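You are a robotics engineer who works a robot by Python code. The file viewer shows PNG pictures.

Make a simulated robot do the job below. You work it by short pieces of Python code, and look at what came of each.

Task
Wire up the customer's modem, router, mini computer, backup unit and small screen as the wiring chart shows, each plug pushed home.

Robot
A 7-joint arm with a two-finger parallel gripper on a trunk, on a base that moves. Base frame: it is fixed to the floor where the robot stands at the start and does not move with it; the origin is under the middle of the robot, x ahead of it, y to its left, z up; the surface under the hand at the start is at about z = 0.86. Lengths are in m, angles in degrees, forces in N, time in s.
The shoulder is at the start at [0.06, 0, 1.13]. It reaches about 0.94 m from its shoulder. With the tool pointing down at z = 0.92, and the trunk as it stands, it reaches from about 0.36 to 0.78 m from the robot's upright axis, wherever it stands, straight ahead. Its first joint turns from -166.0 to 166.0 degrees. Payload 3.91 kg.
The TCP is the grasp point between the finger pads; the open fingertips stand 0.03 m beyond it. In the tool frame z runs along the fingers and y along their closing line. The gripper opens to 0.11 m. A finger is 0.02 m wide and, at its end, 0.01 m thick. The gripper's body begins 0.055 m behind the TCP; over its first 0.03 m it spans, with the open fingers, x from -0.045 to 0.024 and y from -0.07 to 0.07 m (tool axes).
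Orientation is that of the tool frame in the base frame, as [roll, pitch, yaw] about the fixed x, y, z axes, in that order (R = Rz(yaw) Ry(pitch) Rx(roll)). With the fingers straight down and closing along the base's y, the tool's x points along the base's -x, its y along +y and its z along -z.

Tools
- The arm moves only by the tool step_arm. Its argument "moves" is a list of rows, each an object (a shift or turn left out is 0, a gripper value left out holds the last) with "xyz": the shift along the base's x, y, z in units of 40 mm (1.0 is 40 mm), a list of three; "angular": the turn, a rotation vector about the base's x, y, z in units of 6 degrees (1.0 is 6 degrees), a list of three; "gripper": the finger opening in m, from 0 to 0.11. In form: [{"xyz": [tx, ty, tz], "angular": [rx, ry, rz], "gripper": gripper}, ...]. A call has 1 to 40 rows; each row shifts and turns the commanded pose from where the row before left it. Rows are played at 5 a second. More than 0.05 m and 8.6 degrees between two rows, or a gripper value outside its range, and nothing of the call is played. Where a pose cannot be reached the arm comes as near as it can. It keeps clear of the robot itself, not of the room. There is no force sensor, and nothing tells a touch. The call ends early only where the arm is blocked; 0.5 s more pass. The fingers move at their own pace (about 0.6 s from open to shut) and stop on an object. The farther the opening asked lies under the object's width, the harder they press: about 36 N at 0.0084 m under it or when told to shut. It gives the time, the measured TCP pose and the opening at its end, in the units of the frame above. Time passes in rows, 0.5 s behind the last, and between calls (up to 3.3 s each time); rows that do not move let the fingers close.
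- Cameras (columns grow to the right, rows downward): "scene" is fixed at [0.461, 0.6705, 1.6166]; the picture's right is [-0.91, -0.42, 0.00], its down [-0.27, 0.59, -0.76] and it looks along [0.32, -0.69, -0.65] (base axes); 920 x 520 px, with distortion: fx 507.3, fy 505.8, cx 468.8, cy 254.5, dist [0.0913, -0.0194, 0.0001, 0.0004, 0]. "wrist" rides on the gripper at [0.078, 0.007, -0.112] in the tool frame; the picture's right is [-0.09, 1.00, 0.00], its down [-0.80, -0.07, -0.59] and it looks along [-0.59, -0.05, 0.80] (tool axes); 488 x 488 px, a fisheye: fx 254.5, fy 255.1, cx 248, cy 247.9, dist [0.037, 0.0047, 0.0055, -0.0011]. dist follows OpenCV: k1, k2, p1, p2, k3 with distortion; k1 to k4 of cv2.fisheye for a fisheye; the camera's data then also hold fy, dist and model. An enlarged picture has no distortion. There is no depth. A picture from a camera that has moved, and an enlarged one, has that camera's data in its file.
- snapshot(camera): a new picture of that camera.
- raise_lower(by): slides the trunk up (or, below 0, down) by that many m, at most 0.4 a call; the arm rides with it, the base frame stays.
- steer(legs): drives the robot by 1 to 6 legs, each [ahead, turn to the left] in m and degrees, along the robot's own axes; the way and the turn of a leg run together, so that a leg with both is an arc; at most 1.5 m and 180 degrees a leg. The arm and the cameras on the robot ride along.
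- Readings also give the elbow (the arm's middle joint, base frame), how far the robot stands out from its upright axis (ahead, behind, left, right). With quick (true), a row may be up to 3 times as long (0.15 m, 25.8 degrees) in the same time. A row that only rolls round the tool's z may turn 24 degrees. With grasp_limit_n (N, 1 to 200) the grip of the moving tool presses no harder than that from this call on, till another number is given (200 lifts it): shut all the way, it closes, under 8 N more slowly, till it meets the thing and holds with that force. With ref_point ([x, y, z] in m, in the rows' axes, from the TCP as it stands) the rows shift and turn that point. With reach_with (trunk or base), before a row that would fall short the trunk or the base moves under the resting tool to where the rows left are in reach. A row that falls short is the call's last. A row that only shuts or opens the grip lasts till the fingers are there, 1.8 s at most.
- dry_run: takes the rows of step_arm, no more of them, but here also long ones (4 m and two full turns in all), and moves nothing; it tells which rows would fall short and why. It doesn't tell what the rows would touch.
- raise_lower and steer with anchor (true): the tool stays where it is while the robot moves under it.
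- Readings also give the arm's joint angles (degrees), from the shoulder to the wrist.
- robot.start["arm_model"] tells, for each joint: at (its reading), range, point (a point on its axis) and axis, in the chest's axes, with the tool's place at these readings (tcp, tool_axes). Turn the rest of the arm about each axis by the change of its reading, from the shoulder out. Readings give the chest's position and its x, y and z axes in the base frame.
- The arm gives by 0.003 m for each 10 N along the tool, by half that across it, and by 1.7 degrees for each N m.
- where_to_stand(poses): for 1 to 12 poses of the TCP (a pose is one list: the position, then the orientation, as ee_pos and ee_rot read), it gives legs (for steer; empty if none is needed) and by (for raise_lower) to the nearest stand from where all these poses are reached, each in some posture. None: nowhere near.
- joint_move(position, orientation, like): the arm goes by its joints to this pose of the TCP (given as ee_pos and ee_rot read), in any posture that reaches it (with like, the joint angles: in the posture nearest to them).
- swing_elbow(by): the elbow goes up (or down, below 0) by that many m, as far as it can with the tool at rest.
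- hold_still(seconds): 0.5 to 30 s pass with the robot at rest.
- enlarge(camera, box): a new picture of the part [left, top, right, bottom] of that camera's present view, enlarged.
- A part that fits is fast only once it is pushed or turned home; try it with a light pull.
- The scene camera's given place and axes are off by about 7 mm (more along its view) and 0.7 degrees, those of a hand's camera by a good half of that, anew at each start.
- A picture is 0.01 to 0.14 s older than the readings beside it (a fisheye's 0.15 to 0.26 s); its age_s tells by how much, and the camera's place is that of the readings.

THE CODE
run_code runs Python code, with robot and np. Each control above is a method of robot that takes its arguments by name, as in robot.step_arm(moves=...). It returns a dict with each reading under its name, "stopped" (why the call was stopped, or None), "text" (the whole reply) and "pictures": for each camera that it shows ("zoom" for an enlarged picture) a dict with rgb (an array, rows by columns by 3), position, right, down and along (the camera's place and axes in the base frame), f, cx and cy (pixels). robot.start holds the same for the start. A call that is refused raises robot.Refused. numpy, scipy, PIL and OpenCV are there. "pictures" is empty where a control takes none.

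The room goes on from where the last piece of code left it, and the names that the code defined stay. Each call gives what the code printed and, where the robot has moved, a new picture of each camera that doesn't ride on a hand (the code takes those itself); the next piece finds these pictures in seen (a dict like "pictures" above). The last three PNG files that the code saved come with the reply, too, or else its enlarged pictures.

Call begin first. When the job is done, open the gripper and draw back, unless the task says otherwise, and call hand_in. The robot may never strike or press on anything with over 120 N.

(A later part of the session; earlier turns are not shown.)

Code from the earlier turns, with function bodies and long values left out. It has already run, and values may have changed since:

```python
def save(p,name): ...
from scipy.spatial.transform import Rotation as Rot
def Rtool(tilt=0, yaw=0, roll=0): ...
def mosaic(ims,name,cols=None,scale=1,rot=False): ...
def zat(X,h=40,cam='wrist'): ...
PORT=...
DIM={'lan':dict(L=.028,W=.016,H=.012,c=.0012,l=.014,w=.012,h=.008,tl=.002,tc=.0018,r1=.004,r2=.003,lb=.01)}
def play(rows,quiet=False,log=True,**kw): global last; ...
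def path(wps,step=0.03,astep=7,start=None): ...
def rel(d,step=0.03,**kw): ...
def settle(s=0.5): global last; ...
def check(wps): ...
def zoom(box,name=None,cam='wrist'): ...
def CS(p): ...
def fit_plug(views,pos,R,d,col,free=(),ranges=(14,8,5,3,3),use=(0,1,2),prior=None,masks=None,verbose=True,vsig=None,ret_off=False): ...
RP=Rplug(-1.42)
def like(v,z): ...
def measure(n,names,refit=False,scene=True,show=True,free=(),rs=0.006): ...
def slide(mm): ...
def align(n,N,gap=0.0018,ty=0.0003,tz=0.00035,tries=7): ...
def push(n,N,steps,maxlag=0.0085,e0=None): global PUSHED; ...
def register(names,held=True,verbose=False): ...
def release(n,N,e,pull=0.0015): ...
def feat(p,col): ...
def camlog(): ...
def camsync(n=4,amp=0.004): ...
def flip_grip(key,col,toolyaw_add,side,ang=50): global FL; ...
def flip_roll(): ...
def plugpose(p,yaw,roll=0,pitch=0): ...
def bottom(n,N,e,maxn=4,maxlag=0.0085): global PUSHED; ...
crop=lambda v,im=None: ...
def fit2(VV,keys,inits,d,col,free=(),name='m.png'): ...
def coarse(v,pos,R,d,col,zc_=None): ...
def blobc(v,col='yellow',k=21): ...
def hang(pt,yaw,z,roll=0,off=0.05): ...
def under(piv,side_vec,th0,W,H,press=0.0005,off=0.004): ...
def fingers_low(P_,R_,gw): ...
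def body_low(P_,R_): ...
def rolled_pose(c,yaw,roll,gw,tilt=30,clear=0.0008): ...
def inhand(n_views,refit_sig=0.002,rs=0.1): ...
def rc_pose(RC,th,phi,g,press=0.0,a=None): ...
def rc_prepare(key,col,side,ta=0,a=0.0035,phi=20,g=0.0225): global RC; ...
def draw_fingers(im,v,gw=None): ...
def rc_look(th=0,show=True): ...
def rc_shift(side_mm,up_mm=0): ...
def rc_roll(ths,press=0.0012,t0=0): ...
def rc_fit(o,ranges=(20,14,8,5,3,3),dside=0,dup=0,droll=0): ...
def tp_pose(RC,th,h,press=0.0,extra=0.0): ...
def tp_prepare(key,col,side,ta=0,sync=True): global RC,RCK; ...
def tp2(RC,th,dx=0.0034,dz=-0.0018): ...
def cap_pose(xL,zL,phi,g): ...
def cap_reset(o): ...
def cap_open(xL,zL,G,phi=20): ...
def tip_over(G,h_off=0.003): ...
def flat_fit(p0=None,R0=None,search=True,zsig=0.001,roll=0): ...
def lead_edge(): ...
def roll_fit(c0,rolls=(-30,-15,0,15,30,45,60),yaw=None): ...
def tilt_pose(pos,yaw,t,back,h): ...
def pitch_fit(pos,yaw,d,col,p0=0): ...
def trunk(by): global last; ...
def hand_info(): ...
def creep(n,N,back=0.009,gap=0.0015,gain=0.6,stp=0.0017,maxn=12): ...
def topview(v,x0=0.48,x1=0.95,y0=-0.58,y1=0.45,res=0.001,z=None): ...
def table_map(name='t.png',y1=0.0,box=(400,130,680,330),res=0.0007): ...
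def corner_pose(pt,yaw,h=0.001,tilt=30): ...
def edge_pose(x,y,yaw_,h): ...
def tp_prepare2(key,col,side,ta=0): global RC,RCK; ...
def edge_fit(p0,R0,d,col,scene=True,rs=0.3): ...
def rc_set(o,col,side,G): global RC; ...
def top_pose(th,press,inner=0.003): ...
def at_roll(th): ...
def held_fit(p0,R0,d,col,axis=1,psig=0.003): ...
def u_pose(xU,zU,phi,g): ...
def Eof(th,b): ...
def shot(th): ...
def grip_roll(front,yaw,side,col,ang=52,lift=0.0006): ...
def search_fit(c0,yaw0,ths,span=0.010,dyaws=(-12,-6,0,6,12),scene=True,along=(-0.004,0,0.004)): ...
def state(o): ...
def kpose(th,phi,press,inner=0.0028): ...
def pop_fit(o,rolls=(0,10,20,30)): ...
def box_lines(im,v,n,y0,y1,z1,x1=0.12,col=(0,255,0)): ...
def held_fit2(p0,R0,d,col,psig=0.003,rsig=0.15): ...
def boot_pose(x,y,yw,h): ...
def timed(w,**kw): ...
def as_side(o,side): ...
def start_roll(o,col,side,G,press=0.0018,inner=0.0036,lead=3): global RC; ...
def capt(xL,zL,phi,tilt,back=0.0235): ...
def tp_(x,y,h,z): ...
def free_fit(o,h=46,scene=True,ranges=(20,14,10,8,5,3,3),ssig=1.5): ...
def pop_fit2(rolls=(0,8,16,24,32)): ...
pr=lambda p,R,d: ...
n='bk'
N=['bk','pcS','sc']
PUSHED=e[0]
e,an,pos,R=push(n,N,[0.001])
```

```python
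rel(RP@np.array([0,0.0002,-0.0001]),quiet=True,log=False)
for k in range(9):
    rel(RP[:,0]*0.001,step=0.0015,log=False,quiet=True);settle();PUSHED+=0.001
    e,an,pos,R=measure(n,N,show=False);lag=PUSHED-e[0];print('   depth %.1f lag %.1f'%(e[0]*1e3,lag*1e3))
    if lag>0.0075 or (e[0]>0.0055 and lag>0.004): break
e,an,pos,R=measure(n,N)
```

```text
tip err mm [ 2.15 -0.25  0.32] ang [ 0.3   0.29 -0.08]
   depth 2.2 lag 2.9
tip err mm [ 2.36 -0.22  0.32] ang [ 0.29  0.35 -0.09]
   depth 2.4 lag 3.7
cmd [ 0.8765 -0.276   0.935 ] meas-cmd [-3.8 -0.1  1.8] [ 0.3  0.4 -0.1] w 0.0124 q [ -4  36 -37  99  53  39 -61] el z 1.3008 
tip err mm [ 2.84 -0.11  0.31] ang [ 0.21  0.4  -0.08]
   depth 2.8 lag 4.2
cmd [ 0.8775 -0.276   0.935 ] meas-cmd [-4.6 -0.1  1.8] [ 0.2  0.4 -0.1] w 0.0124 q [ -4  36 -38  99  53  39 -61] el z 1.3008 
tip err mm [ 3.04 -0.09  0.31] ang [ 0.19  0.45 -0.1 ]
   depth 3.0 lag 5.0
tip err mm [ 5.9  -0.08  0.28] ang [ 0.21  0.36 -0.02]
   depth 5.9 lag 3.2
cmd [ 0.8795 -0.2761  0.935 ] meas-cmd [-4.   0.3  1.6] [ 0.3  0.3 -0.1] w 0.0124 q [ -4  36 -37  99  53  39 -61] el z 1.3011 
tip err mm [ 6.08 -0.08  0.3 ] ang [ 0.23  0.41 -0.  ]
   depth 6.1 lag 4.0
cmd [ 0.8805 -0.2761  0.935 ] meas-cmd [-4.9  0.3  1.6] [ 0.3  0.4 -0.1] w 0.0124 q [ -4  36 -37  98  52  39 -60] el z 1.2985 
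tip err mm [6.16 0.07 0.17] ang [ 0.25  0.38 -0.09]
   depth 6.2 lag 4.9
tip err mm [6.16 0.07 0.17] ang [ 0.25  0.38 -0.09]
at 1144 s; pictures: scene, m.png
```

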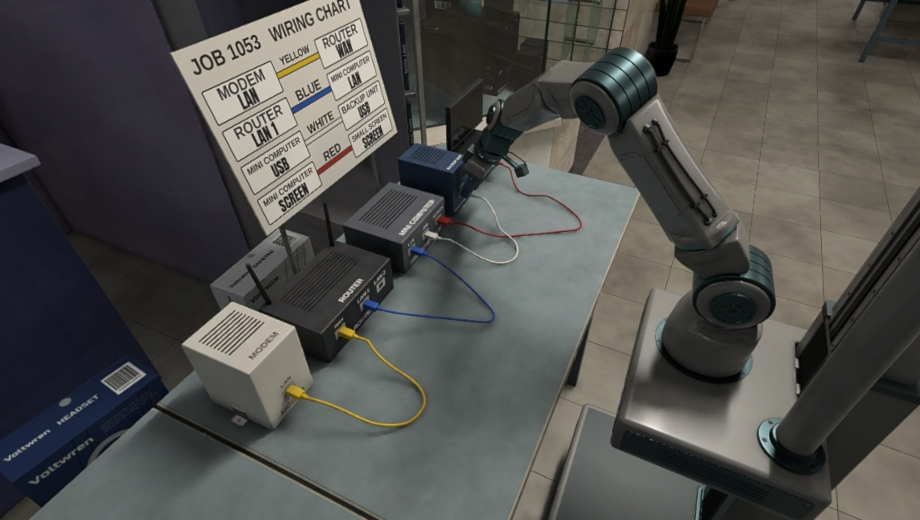

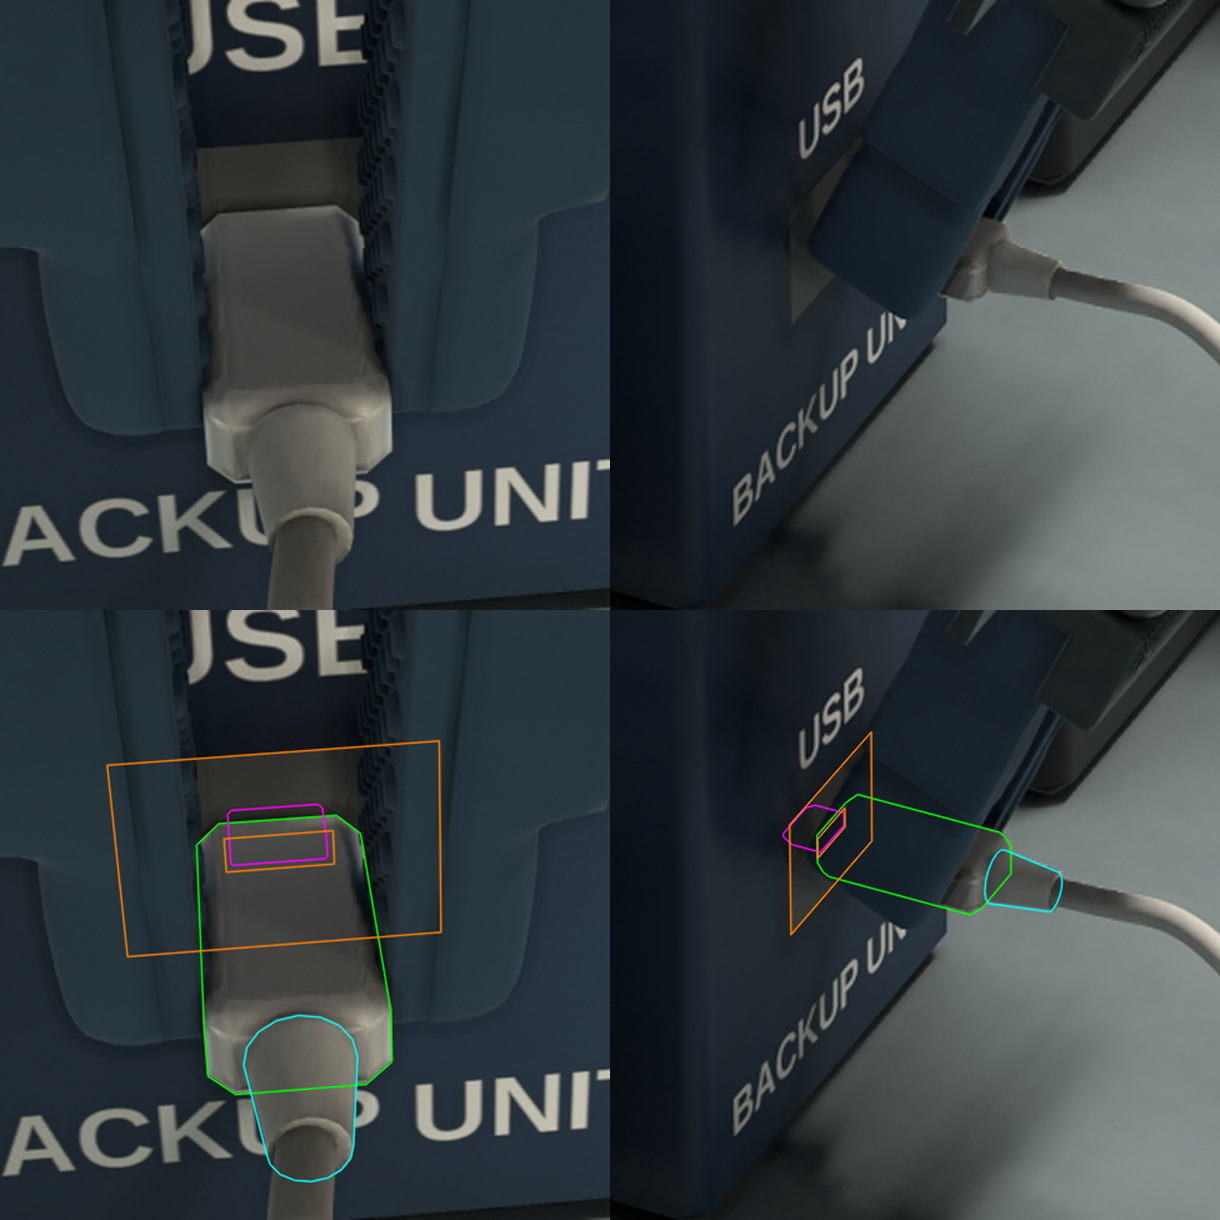

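```python
e=bottom(n,N,e);release(n,N,e,pull=0.001)
```

```text
cmd [ 0.8815 -0.2761  0.935 ] meas-cmd [-5.8  0.3  1.7] [0.4 0.7 0.1] w 0.0124 q [ -4  37 -38  98  52  39 -60] el z 1.2985 
tip err mm [6.16 0.08 0.23] ang [ 0.27  0.66 -0.04]
   depth 6.16 lag 5.9
after light pull: tip err mm [6.18 0.06 0.24] ang [ 0.12 -0.33 -0.1 ]
cmd [ 0.8021 -0.2757  1.0169] meas-cmd [1.4 0.9 0. ] [ 0.2 -0.1 -0. ] w 0.0247 q [-10  21 -44 108  41  41 -56] el z 1.3603
at 1151 s; pictures: scene, m.png
```

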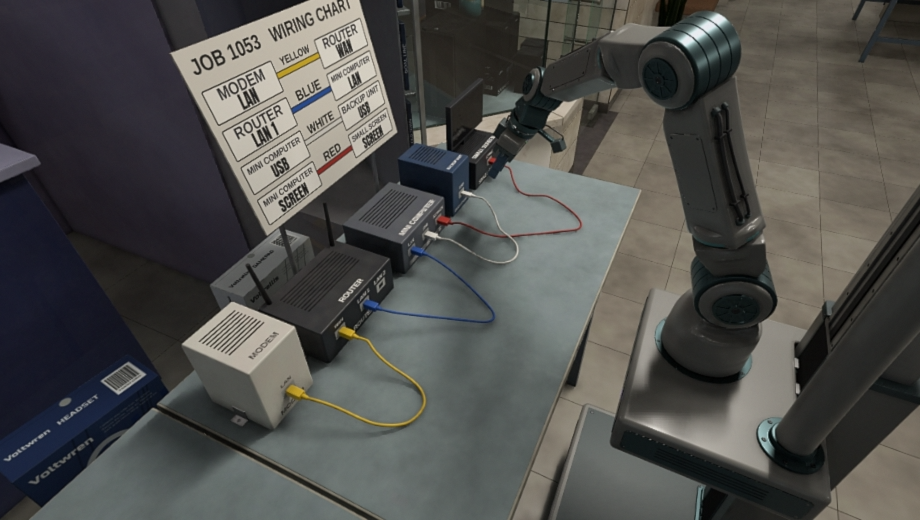

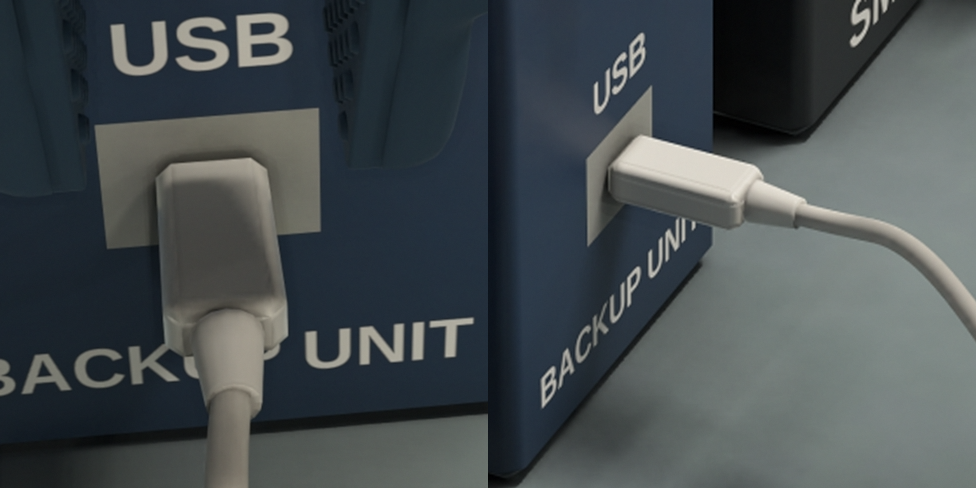

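```python
w=[(np.array([0.72,-0.27,1.08]),Rtool(10,0),0.06),(np.array([0.64,-0.25,1.13]),Rtool(0,0),0.09)]
check([x[:2] for x in w]);play(path(w,0.03,6));settle(5)
ims=[]
for n_,k,col in(('mo','lan','yellow'),('rW','lan','yellow'),('rL1','lan','blue'),('pcL','lan','blue'),('pcU','usba','white'),('bk','usbc','white'),('pcS','hdmi','red'),('sc','hdmi','red')):
    s=CS(zat(PORT[n_]-[0.008,0,-0.004],17,'scene'));P0=PORT[n_].copy()
    pr=lambda p,R,d:np.r_[Rot.from_matrix(R@RP.T).as_rotvec()/0.03,(RP.T@(p-P0))[1:]/0.0003]
    o=fit_plug([s],P0,RP,DIM[k],col,prior=pr,ranges=(12,8,5,3,3))
    print('  ',n_,'gap mm %.1f'%(-(RP.T@(o[0]-P0))[0]*1e3))
    ims.append(s['rgb'][:,180:740])
mosaic(ims,'m.png',4,scale=0.8)
ch=zoom([160,0,420,240],cam='scene');save(ch,'t.png')
```

```text
every row is in reach
cmd [ 0.64 -0.25  1.13] meas-cmd [2.1 1.4 0.8] [-0.1 -0.1 -0.5] w 0.0898 q [-28  -3 -54 108  -3  74 -25] el z 1.3916 
n [224] med px [0.39] pos [0.9179 0.3482 0.9085] rpy [-0.2  1.2 -1.9] {} 
   mo gap mm 0.4
n [231] med px [0.84] pos [0.9143 0.2131 0.9089] rpy [ 0.2 -0.2 -1.4] {} 
   rW gap mm -0.3
n [228] med px [0.59] pos [0.9123 0.138  0.9088] rpy [-0.2  0.3 -1.6] {} 
   rL1 gap mm 0.2
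n [186] med px [0.52] pos [ 0.9079 -0.0372  0.9088] rpy [-0.3  0.2 -2. ] {} 
   pcL gap mm 0.1
n [159] med px [0.41] pos [ 0.9063 -0.0972  0.9088] rpy [-0.6 -0.4 -1.6] {} 
   pcU gap mm 0.2
n [116] med px [0.45] pos [ 0.902  -0.2775  0.9089] rpy [-0.4  0.2 -1.2] {} 
   bk gap mm 0.1
n [170] med px [0.5] pos [ 0.9047 -0.1573  0.9089] rpy [-0.9  0.4 -2. ] {} 
   pcS gap mm 0.2
n [155] med px [0.55] pos [ 0.8973 -0.4473  0.9091] rpy [-0.  -0.1 -1.5] {} 
   sc gap mm 0.4
at 1158 s; pictures: scene, m.png, t.png
```

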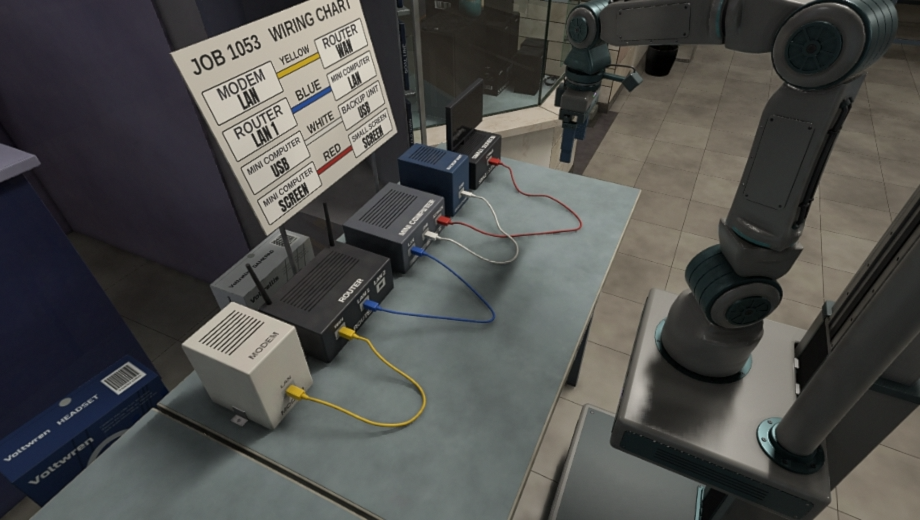

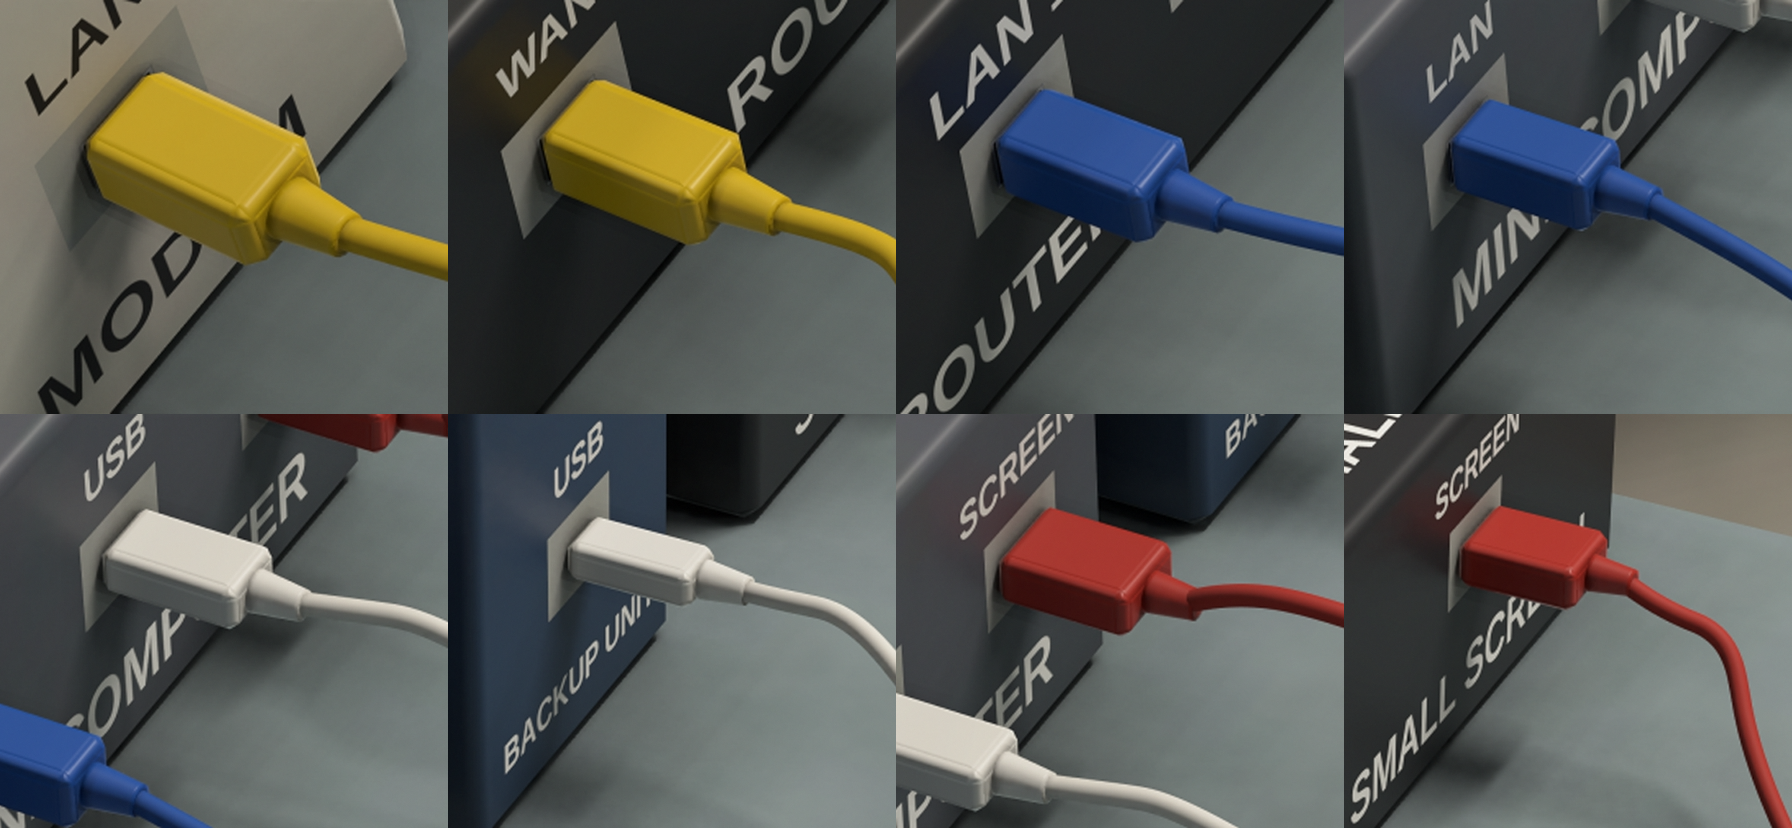

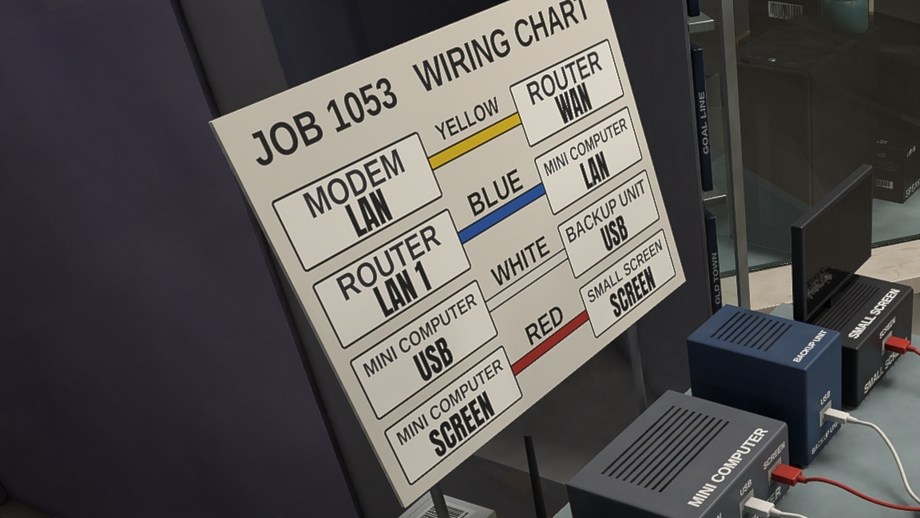

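Request:
hand_in()

```text
Handed in.
```

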